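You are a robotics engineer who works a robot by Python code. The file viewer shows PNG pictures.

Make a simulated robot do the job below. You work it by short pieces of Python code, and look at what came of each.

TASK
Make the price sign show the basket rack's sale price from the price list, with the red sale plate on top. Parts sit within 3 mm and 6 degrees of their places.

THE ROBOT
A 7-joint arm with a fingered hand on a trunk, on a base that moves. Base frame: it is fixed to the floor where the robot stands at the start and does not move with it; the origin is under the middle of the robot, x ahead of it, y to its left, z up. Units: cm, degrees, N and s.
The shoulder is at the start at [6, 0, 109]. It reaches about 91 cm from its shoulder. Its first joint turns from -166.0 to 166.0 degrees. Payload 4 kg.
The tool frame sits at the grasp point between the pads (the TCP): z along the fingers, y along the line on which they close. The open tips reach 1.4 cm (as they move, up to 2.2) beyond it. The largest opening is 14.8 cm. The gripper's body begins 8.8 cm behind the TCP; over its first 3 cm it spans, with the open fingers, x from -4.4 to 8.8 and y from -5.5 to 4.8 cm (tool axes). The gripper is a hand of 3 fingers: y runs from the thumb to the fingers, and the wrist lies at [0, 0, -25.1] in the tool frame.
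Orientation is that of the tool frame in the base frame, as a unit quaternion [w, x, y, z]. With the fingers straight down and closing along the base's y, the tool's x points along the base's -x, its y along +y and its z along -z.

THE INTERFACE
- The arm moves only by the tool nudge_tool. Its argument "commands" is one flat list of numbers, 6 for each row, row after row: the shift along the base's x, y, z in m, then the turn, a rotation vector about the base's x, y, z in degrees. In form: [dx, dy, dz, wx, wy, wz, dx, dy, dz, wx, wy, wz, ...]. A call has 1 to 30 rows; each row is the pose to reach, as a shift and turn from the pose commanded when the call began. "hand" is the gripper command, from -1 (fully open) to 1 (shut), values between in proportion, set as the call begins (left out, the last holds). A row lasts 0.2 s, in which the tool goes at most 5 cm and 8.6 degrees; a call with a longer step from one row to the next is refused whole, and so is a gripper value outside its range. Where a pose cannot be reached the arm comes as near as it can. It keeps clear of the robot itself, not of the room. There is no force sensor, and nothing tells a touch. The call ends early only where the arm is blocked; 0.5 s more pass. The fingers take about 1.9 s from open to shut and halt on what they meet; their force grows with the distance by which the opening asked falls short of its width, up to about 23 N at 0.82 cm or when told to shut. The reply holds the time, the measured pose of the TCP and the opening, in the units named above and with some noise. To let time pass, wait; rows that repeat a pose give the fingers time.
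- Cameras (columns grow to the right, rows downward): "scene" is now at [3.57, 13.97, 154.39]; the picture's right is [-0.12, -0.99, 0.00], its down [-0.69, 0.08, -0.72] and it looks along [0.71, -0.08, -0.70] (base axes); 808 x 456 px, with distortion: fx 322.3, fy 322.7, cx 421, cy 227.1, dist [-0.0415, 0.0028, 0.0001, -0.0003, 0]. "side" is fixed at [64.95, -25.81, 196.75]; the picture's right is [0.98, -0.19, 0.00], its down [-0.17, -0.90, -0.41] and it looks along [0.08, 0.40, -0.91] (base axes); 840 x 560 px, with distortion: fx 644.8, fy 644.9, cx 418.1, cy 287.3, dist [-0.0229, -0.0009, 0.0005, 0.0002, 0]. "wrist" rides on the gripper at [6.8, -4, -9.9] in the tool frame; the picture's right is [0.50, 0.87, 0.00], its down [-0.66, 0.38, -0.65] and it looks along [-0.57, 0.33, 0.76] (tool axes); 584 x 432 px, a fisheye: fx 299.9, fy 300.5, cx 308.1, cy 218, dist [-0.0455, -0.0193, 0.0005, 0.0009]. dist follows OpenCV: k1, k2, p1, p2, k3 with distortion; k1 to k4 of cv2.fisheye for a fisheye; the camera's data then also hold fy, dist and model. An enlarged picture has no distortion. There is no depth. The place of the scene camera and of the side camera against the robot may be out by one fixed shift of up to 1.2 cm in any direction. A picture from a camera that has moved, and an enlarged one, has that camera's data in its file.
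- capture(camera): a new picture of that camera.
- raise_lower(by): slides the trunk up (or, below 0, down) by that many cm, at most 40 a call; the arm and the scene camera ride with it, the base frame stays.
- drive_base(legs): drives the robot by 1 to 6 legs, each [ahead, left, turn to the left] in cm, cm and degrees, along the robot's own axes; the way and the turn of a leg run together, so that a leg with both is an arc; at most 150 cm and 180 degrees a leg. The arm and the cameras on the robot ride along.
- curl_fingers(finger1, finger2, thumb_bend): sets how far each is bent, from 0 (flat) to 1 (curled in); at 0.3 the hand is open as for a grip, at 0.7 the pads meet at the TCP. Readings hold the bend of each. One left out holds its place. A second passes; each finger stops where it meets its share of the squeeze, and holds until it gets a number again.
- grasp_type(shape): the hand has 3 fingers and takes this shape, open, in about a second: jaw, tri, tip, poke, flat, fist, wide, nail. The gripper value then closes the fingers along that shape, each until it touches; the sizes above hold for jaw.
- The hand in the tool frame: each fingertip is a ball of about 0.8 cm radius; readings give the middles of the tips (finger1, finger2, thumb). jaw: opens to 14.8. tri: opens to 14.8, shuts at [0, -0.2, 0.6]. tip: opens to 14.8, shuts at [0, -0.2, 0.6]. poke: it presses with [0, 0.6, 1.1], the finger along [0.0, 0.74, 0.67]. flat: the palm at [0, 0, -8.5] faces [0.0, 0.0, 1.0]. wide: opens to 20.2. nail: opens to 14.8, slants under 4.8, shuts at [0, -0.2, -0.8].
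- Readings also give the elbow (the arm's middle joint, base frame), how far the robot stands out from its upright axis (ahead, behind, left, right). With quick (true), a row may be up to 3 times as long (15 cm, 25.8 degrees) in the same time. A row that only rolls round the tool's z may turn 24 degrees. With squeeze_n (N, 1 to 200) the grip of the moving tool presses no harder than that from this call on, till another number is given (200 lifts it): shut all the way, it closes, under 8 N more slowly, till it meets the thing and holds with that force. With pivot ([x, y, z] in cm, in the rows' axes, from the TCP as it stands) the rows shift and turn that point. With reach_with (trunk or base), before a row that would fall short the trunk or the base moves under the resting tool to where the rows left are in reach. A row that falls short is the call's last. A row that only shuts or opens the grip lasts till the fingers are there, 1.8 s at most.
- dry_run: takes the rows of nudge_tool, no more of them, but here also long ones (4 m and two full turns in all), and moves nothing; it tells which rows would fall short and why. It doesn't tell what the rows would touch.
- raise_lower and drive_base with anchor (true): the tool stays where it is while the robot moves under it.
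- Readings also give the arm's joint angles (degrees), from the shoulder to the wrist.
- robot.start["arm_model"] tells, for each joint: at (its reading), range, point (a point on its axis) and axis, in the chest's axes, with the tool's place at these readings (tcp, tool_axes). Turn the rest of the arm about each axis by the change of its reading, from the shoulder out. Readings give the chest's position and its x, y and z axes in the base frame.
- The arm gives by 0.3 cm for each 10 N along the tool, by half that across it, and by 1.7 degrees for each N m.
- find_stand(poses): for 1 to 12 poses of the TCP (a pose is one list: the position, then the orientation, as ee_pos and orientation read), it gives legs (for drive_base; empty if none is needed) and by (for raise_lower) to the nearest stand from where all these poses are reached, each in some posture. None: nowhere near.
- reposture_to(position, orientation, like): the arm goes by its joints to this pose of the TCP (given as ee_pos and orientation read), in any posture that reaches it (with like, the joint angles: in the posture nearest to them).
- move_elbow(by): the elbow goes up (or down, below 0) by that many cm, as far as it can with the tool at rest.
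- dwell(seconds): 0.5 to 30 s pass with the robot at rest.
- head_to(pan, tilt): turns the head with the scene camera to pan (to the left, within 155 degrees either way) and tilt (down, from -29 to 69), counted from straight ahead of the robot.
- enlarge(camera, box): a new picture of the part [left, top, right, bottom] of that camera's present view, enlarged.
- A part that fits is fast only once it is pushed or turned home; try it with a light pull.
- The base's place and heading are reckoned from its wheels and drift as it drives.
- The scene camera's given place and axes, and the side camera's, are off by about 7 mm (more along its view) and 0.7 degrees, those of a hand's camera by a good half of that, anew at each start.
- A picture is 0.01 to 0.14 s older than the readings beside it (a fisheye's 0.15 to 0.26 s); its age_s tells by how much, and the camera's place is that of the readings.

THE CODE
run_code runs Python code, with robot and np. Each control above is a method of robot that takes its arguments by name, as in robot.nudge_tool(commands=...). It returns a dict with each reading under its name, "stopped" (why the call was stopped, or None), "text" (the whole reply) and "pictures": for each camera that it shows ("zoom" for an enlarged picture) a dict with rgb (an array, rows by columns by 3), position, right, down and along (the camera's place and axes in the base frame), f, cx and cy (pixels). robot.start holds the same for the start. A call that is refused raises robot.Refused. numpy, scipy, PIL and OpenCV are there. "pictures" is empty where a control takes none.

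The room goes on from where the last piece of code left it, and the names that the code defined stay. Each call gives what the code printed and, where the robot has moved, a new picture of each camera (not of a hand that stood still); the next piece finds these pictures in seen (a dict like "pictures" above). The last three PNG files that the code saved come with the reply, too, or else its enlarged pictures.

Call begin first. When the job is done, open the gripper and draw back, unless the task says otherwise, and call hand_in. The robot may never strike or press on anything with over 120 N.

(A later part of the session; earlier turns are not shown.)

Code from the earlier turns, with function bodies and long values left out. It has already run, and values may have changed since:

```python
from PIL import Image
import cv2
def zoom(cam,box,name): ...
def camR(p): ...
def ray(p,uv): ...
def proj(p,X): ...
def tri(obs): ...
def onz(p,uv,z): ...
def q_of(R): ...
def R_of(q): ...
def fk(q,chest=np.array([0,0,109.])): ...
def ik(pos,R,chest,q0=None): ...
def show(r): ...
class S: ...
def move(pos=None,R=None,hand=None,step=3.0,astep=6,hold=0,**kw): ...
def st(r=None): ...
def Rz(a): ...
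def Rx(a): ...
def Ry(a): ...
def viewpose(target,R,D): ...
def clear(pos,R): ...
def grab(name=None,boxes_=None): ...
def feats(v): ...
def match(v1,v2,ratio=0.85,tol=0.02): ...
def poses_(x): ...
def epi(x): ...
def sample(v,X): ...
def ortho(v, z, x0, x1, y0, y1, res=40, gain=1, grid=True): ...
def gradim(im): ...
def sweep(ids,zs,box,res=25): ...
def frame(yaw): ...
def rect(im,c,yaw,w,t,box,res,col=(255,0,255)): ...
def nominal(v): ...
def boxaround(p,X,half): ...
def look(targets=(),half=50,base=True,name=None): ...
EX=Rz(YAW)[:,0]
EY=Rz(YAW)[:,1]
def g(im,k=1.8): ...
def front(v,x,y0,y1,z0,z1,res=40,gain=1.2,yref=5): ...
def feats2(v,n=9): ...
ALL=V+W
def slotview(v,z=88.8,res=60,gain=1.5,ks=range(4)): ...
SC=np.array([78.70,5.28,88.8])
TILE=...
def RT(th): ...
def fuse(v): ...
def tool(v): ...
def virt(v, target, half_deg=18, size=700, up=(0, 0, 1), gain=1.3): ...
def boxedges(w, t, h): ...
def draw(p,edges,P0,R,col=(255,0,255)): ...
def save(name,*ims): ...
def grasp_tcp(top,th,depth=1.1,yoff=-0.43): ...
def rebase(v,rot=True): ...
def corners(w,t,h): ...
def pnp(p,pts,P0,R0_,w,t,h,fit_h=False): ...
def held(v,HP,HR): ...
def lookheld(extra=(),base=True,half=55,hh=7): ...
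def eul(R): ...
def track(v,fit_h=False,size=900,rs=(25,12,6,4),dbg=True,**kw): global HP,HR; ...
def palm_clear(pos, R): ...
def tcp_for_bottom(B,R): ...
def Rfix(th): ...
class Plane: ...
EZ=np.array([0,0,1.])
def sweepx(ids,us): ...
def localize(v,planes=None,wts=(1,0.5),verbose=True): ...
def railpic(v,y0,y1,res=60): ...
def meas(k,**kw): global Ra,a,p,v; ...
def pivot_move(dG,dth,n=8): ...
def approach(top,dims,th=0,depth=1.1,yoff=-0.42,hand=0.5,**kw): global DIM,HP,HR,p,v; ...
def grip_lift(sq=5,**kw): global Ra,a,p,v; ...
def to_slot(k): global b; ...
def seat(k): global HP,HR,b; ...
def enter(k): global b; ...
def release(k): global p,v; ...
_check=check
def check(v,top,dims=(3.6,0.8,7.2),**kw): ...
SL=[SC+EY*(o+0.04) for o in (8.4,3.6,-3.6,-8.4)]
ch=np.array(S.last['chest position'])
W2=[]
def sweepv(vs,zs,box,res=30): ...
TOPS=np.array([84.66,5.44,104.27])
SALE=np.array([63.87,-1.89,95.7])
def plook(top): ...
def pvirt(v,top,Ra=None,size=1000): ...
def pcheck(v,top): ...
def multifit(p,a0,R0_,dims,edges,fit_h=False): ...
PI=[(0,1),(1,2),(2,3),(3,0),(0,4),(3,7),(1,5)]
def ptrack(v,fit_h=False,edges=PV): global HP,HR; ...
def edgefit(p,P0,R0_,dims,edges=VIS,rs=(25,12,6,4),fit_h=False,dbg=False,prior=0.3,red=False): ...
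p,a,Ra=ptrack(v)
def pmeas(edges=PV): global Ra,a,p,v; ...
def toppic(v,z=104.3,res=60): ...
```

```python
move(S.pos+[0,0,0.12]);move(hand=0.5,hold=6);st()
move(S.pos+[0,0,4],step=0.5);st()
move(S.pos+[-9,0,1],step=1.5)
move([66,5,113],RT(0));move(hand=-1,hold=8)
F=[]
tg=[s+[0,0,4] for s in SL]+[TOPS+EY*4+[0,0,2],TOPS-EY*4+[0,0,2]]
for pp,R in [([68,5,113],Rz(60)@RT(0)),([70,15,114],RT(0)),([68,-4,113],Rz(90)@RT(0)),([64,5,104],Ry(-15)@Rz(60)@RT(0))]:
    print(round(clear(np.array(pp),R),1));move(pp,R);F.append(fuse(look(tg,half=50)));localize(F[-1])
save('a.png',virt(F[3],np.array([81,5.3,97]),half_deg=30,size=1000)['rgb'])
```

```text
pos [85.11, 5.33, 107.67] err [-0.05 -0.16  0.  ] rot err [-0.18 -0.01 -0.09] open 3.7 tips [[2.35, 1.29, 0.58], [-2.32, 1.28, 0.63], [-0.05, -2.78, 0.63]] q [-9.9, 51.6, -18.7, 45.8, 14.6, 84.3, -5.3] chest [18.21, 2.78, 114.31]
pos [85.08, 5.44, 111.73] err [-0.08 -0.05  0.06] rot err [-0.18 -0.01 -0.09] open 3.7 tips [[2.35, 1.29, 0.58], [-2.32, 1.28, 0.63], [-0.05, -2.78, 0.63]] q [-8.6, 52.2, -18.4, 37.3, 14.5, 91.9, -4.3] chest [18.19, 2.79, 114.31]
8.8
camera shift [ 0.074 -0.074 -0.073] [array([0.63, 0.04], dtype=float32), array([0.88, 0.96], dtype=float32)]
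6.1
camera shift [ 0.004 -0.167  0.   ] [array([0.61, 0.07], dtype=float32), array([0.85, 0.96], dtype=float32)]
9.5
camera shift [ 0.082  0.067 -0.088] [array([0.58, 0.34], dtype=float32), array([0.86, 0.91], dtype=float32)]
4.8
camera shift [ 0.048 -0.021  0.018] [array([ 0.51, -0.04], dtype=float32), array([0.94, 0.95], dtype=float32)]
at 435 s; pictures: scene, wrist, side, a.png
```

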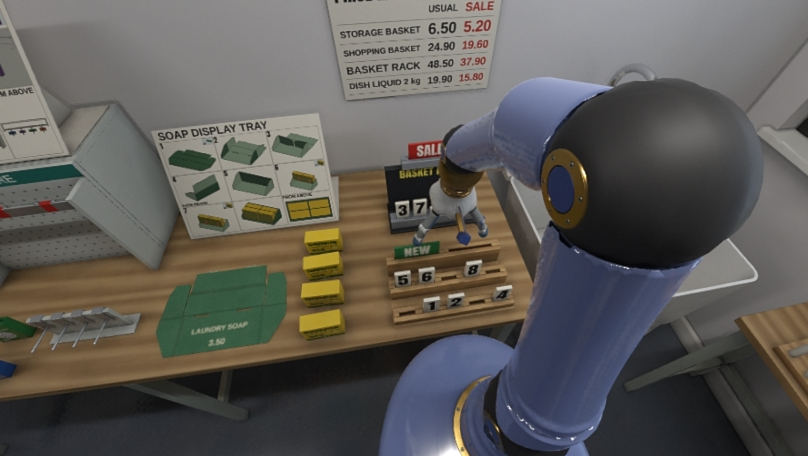

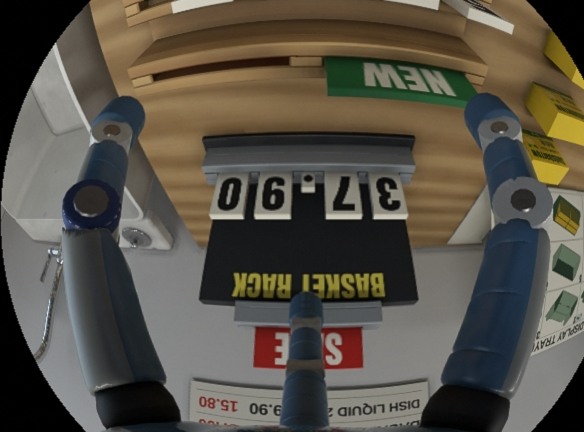

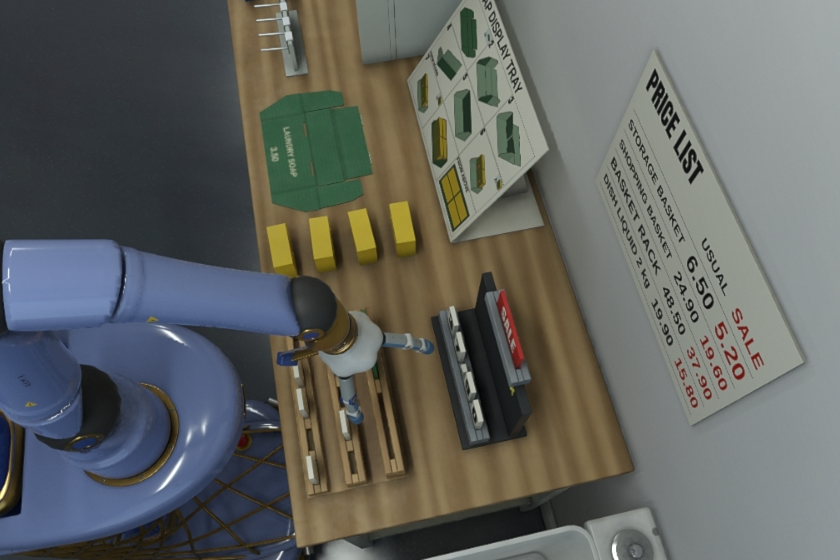

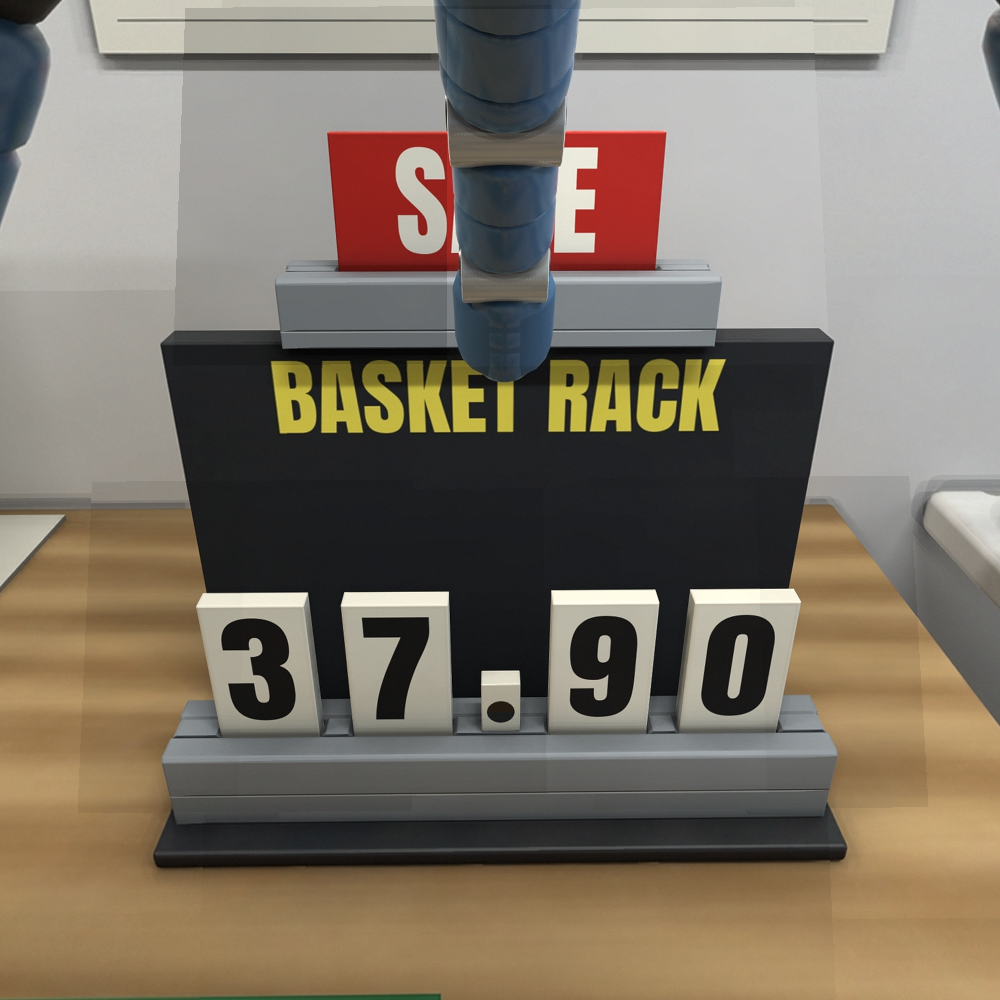

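```python
pv=virt(F[3],np.array([81,5.3,97]),half_deg=30,size=1000)
def onu(uv,u):
    o,d=ray(pv,uv);X=o+d*((SC@EX+u-o@EX)/(d@EX));return X.round(2)
print('rail seam (slot floor)',onu((300,795),-1.66),onu((700,790),-1.66))
print('tile tops',[onu(q,-0.4)[2] for q in [(252,607),(395,606),(605,604),(747,602)]],'-> bottoms = top-7.2')
UT=(TOPS-SC)@EX
print('holder seam',onu((350,334),UT-1.56),onu((650,331),UT-1.56),'plate top',onu((335,133),UT-0.3),onu((660,132),UT-0.3))
for k in range(4):
    vv=F[0];pp_,aa,RR=_check(vv,SL[k]+[0,0,5.7],edges=[(0,1),(1,2),(2,3),(3,0),(0,4),(1,5)],half_deg=9)
move([62,8,114],Rz(30)@RT(0));move([52,22,120],RT(0));st()
r=robot.dwell(seconds=3)
ps=robot.capture(camera='scene')['pictures']['scene']
zoom('scene',[365,130,535,335],'a');zoom('scene',[320,0,510,110],'b')
```

```text
rail seam (slot floor) [76.88 12.51 87.04] [77.2  -2.02 87.12]
tile tops [np.float64(94.4), np.float64(94.41), np.float64(94.43), np.float64(94.47)] -> bottoms = top-7.2
holder seam [ 82.99  10.47 102.36] [ 83.21   0.16 102.43] plate top [ 84.25  10.65 108.63] [ 84.48   0.16 108.65]
seen top [78.52 13.7  94.49] off [ 0.   -0.02 -0.01] eul [ 1.64 -3.57  1.48] (np.float64(0.53), np.float64(0.91), 69)
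seen top [78.12  8.72 95.27] off [-0.51 -0.19  0.77] eul [ 0.84 -3.34  0.47] (np.float64(0.1), np.float64(0.94), 70)
seen top [78.2   1.87 95.39] off [-0.58  0.16  0.89] eul [-0.65 -2.96 -0.38] (np.float64(0.25), np.float64(0.93), 70)
seen top [78.89 -3.08 94.51] off [0.   0.   0.01] eul [-2.   -4.37 -1.24] (np.float64(0.44), np.float64(0.93), 71)
pos [51.88, 21.82, 120.0] err [-0.12 -0.18  0.  ] rot err [-0.24 -0.25  0.37] open 14.76 tips [[7.0, 4.14, 0.5], [-7.14, 4.05, 0.57], [0.08, -8.15, 0.59]] q [-31.5, -4.5, 3.2, 106.2, 0.0, 78.2, 33.1] chest [18.2, 2.77, 114.34]
at 442 s; pictures: scene, wrist, side, a.png, b.png
```

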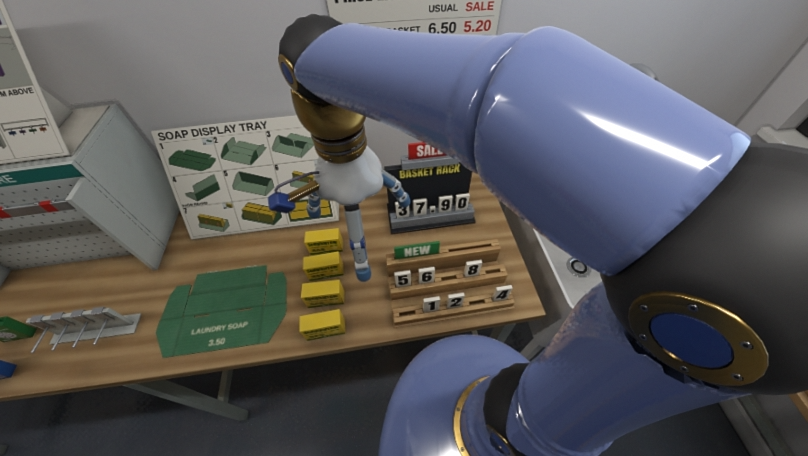

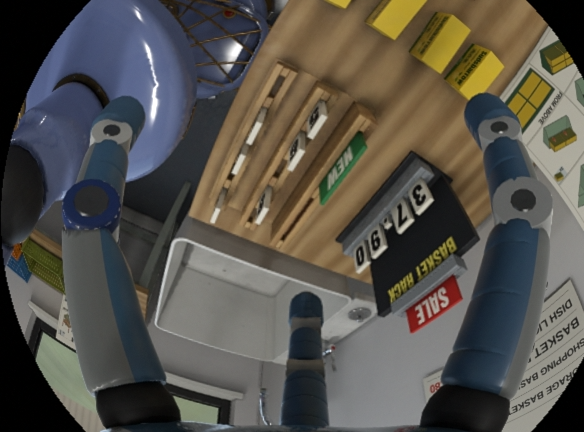

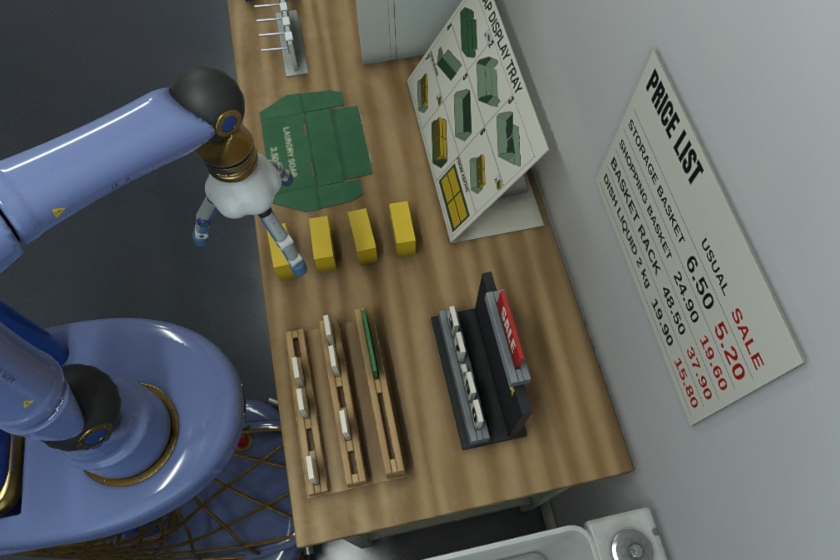

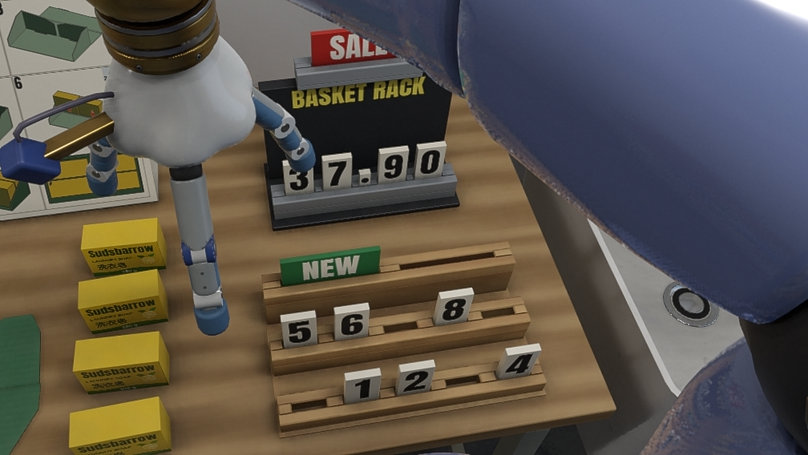

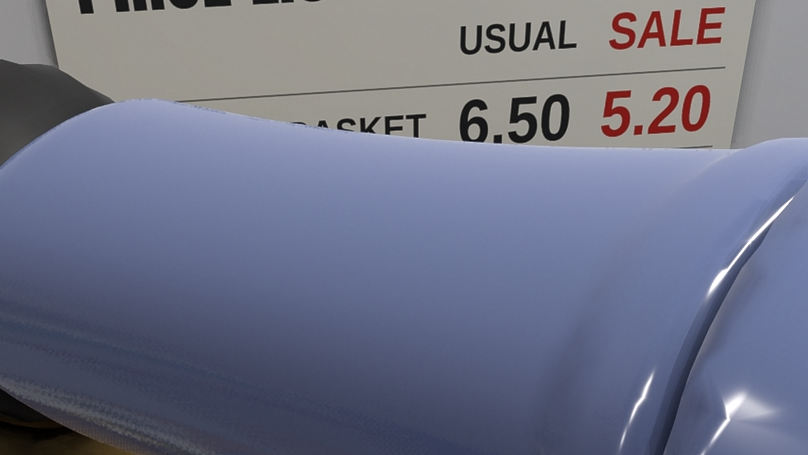

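```python
def wallpic(v,org,u,s0,s1,z0,z1,res=100,gain=2.5):
    ss=s1-np.arange(int((s1-s0)*res))/res;zs=z1-np.arange(int((z1-z0)*res))/res
    Sg,Z=np.meshgrid(ss,zs);X=np.array([org[0],org[1],0])+u*EX+Sg[...,None]*EY+Z[...,None]*EZ
    im=np.ascontiguousarray(g(sample(v,X),gain))
    for zz in np.arange(np.ceil(z0*2)/2,z1,0.5):
        w=int(round((z1-zz)*res));cv2.line(im,(0,w),(12,w),(0,255,255),1);cv2.putText(im,'%.1f'%zz,(14,w+4),0,0.4,(0,255,255),1)
    return im
def endpic(v,org,s,z0,z1,res=100,gain=2.5):
    us=np.arange(-1,1,1/res);zs=z1-np.arange(int((z1-z0)*res))/res
    U,Z=np.meshgrid(us,zs);X=np.array([org[0],org[1],0])+U[...,None]*EX+s*EY+Z[...,None]*EZ
    im=np.ascontiguousarray(g(sample(v,X),gain))
    for zz in np.arange(np.ceil(z0*2)/2,z1,0.5):
        w=int(round((z1-zz)*res));cv2.line(im,(0,w),(12,w),(0,255,255),1);cv2.putText(im,'%.1f'%zz,(14,w+4),0,0.4,(0,255,255),1)
    return im
r1=np.hstack([wallpic(ALL[i],SL[2],0.46,-1,1,86.4,89.4) for i in (11,18,19)]+[endpic(ALL[i],SL[3],-1.86,86.4,89.4) for i in (10,14,17)])
r2=np.hstack([wallpic(w,TOPS,0.36,-1,1,101.8,104.8) for w in (W2[1],W2[2],ALL[15])]+[endpic(w,TOPS,-5.56,101.8,104.8) for w in (W2[1],W2[3],ALL[15])])
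r3=np.hstack([wallpic(F[3],SC,-1.6,s,s+2,86.4,89.4,gain=1.3) for s in (-9,0,8)]+[wallpic(F[3],TOPS,-1.53,s,s+2,101.8,104.8,gain=1.3) for s in (-6,2.5,5.5)])
Image.fromarray(np.vstack([r1[:299],r2[:299],r3[:299]])).save('a.png')
```

```text
at 442 s; pictures: a.png
```

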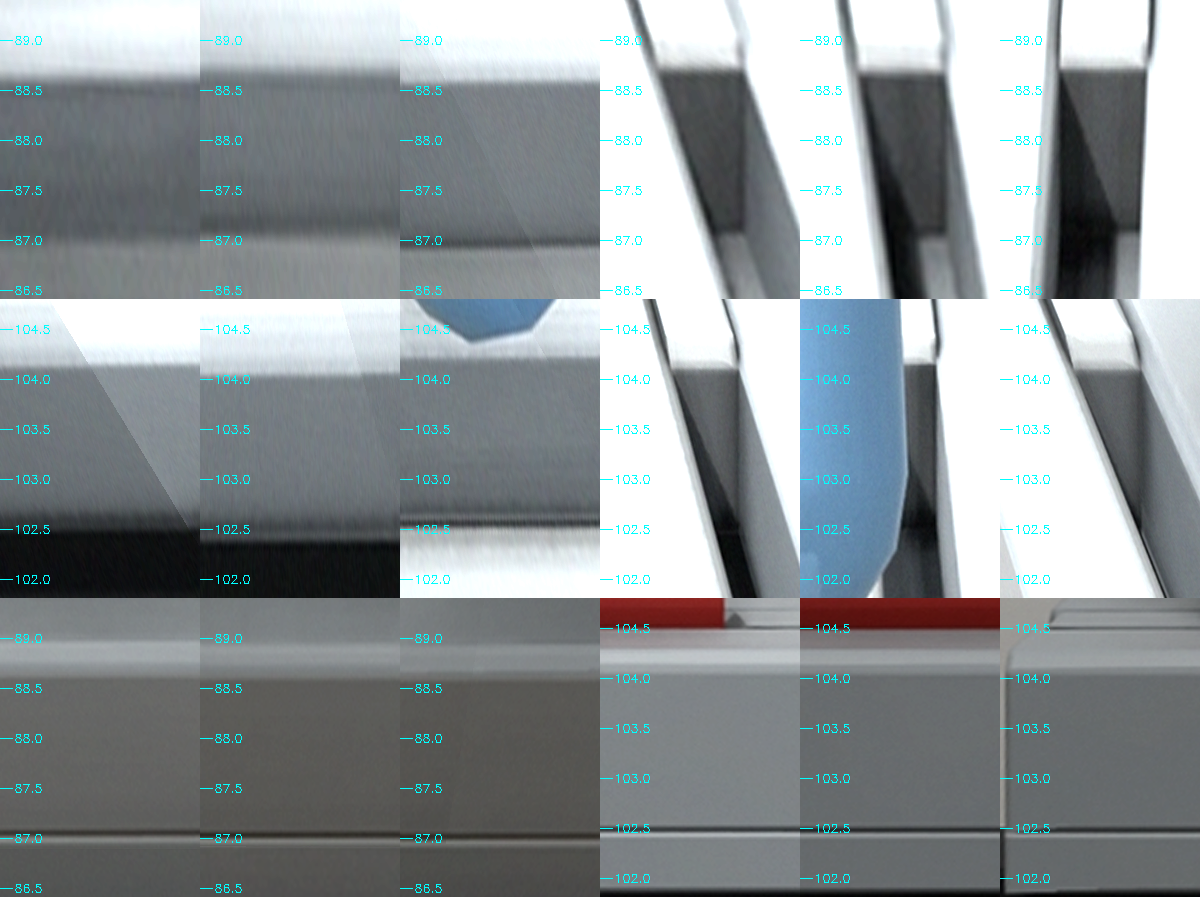

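```python
G2=[]
tg=[TILE['3']-[0,0,6],TILE['7']-[0,0,6],TILE['9']-[0,0,6],SALE-EY*5-[0,0,5],SALE+EY*5.5-[0,0,3],TILE['0']-[0,0,6]]
for pp,R in [([57,10,106],Rz(-30)@RT(0)),([63.5,4,106],Rz(-30)@RT(0)),([52,6,104],Rz(-15)@RT(0)),([52,2,104],Ry(-10)@Rz(60)@RT(0))]:
    print(round(clear(np.array(pp),R),1),ik(np.array(pp),R,ch,S.last['joint angles']));move(pp,R);G2.append(fuse(look(tg,half=45)))
def row(org,w,z0): return np.hstack([endpic(vv,org,-w,z0,z0+3,gain=1.5)[:299] for vv in G2[:3]])
Image.fromarray(np.vstack([np.hstack([row(TILE['3'],1.86,85),row(TILE['7'],1.86,87)]),np.hstack([row(TILE['9'],1.86,87),row(SALE,5.56,89)])])).save('a.png')
save('b.png',virt(G2[3],np.array([57,4,90]),half_deg=33,size=1000)['rgb'])
```

```text
7.9 (array([-12.4,   3.1,  -0. , 124.2,  -0. ,  52.7,  41.2]), np.float64(0.0))
7.9 (array([ -1.7,  11.9,  -0. , 113. ,  -0. ,  55.2,  30.5]), np.float64(0.0))
5.9 (array([ -6.5,  -3.7,   0. , 136.1,  -0. ,  47.6,  20.3]), np.float64(0.0))
5.2 (array([  1.9, -11. ,  -0.2, 144.1,   0.5,  36.9, -63.7]), np.float64(0.0))
at 454 s; pictures: scene, wrist, side, a.png, b.png
```

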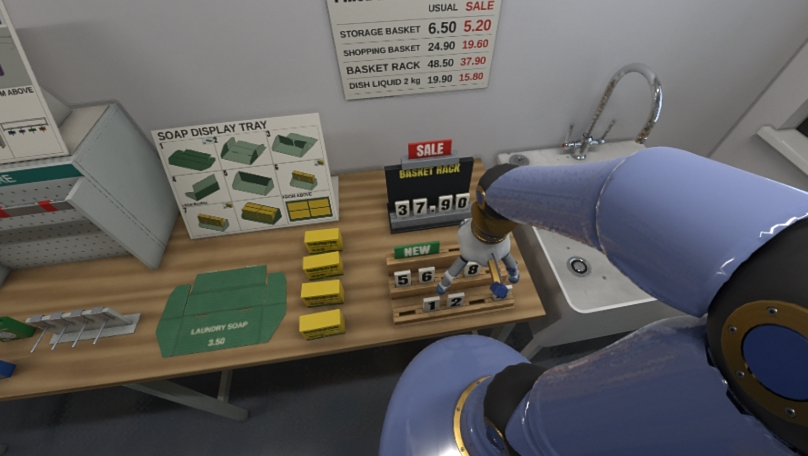

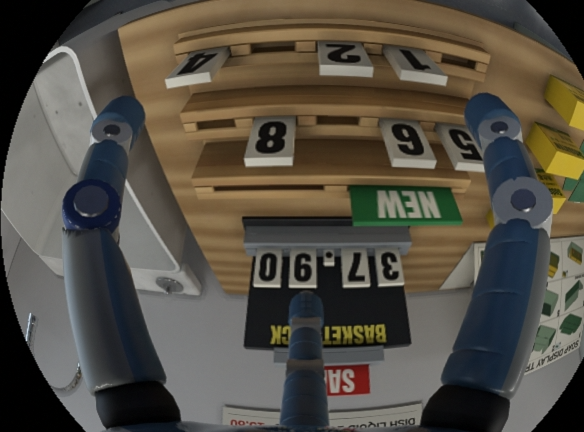

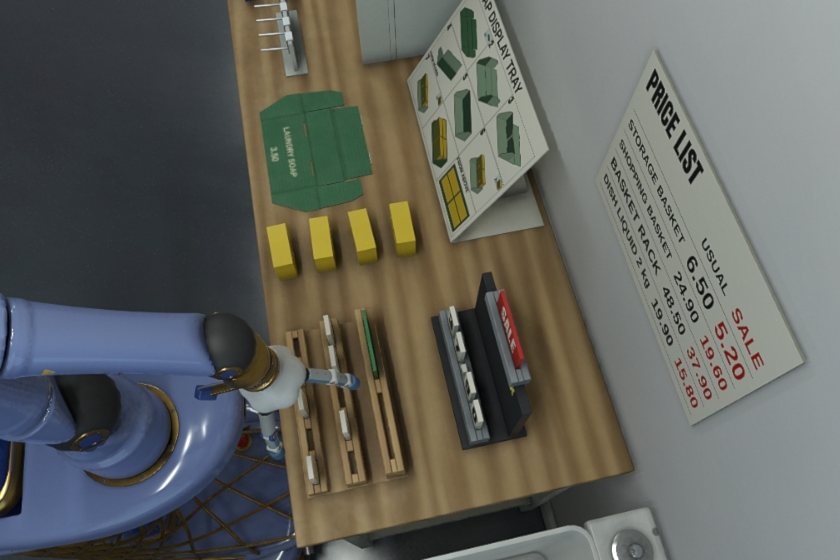

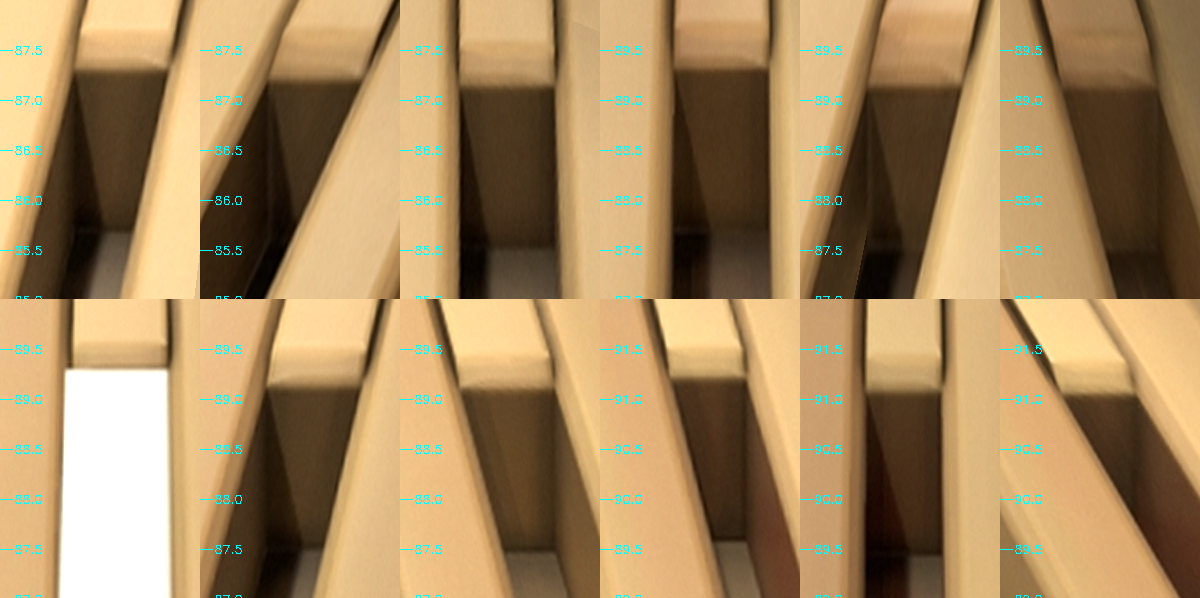

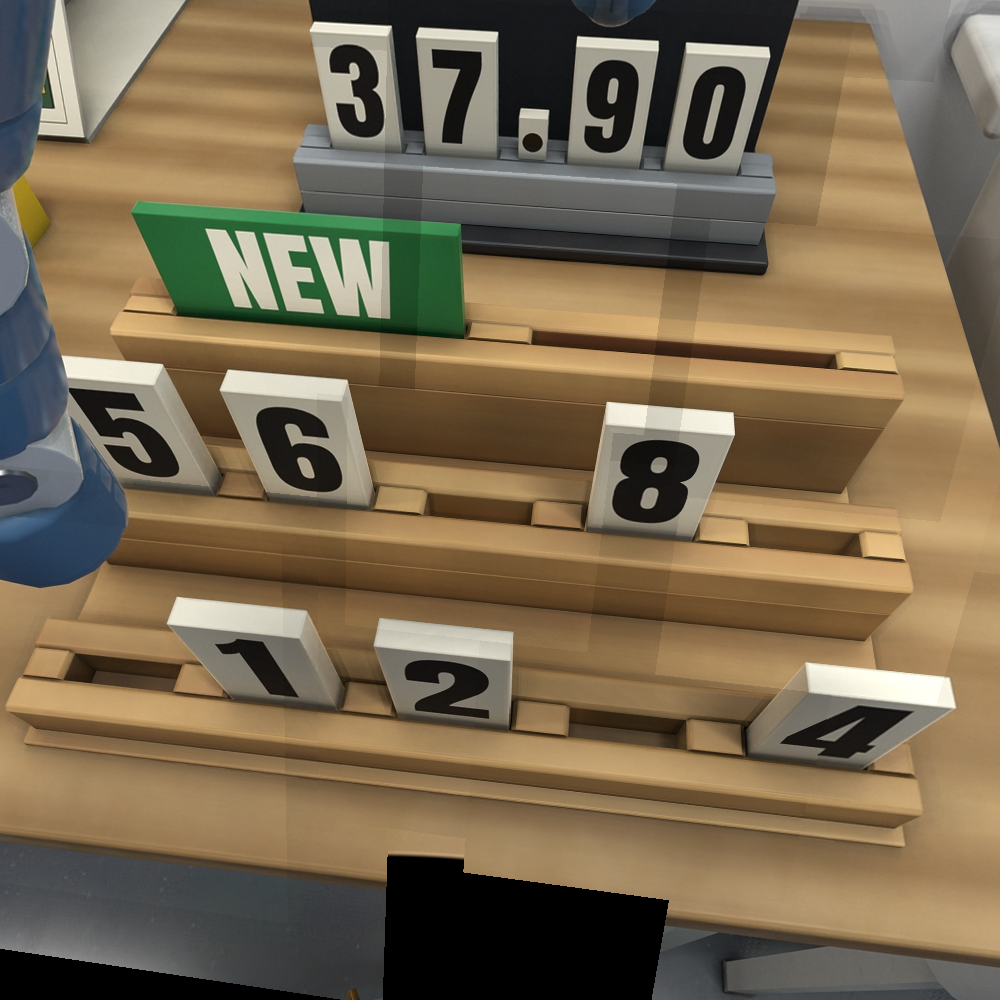

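```python
move([54,2,112],Rz(60)@RT(0));move([50,-12,122],Rz(60)@RT(0));st()
robot.dwell(seconds=2)
zoom('scene',[330,0,530,110],'a');zoom('scene',[345,130,545,335],'b')
```

```text
pos [49.77, -12.1, 122.25] err [-0.23 -0.1   0.25] rot err [ 0.11 -0.03  0.15] open 14.76 tips [[7.0, 4.14, 0.5], [-7.14, 4.05, 0.57], [0.08, -8.15, 0.59]] q [-17.9, -15.2, -38.6, 108.9, -9.4, 83.3, -80.2] chest [18.31, 2.92, 114.34]
at 458 s; pictures: scene, wrist, side, a.png, b.png
```

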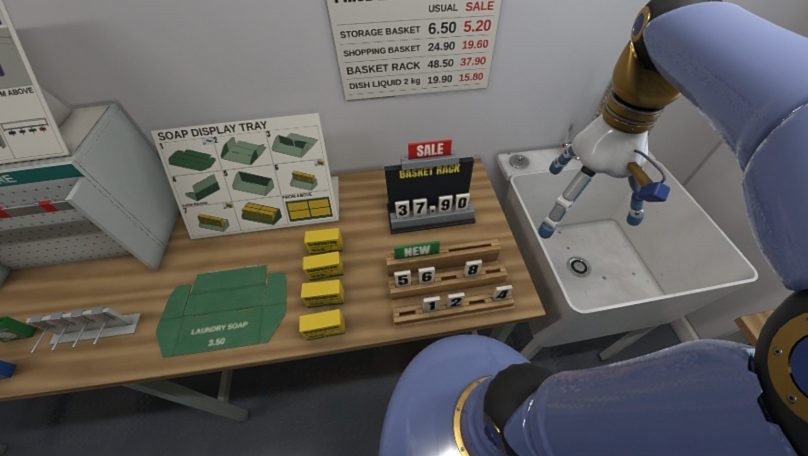

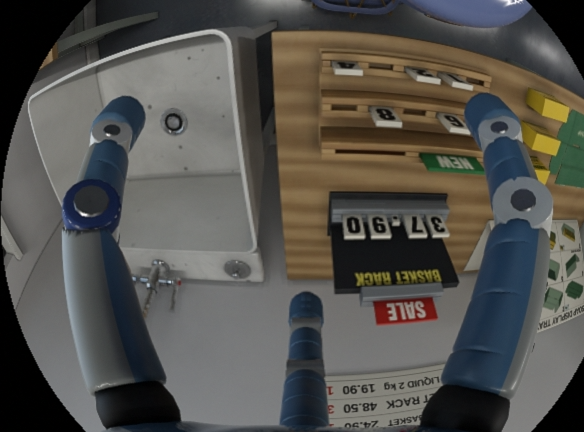

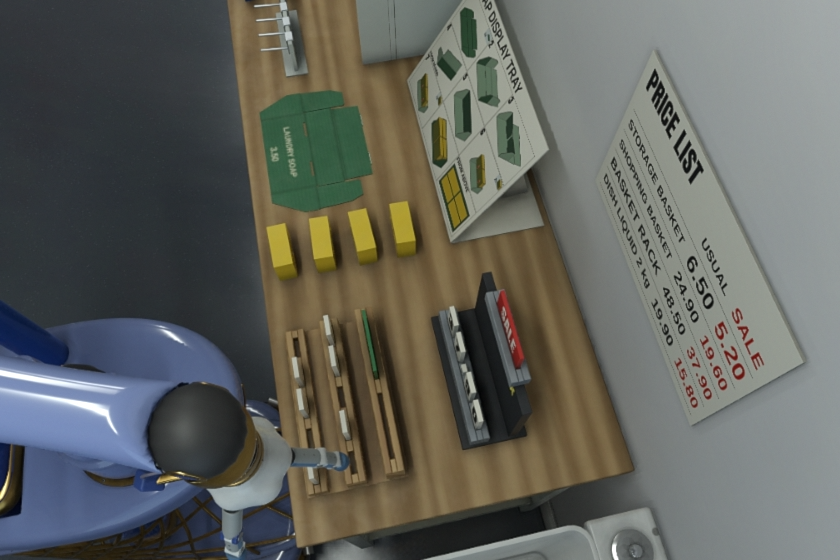

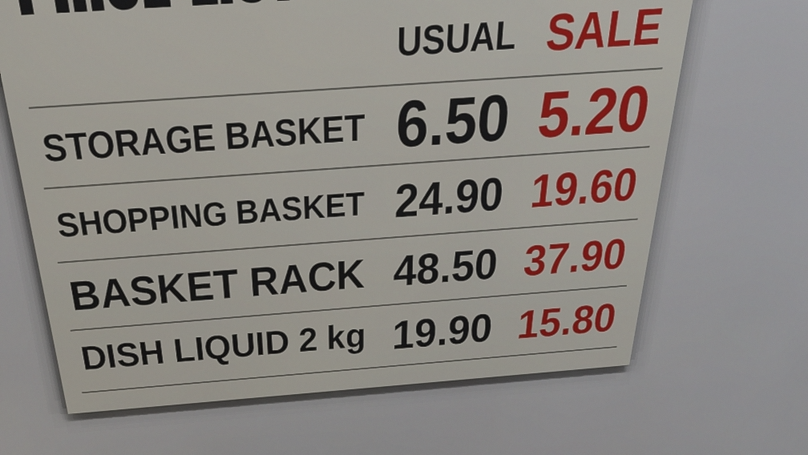

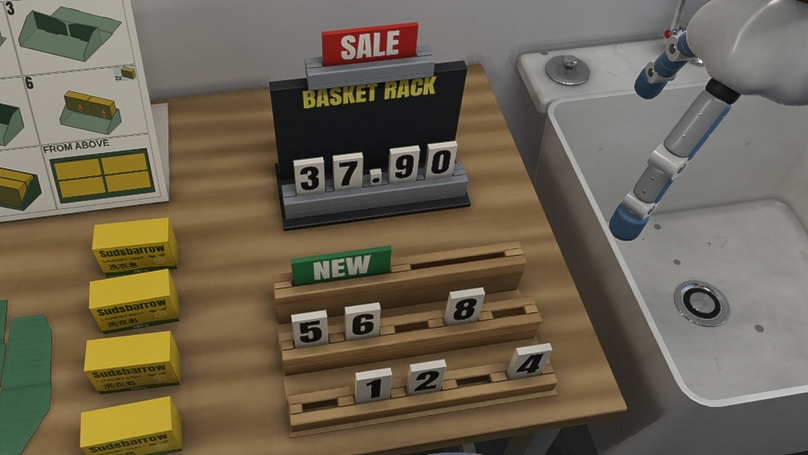

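Request:
hand_in()

```text
Handed in.
```

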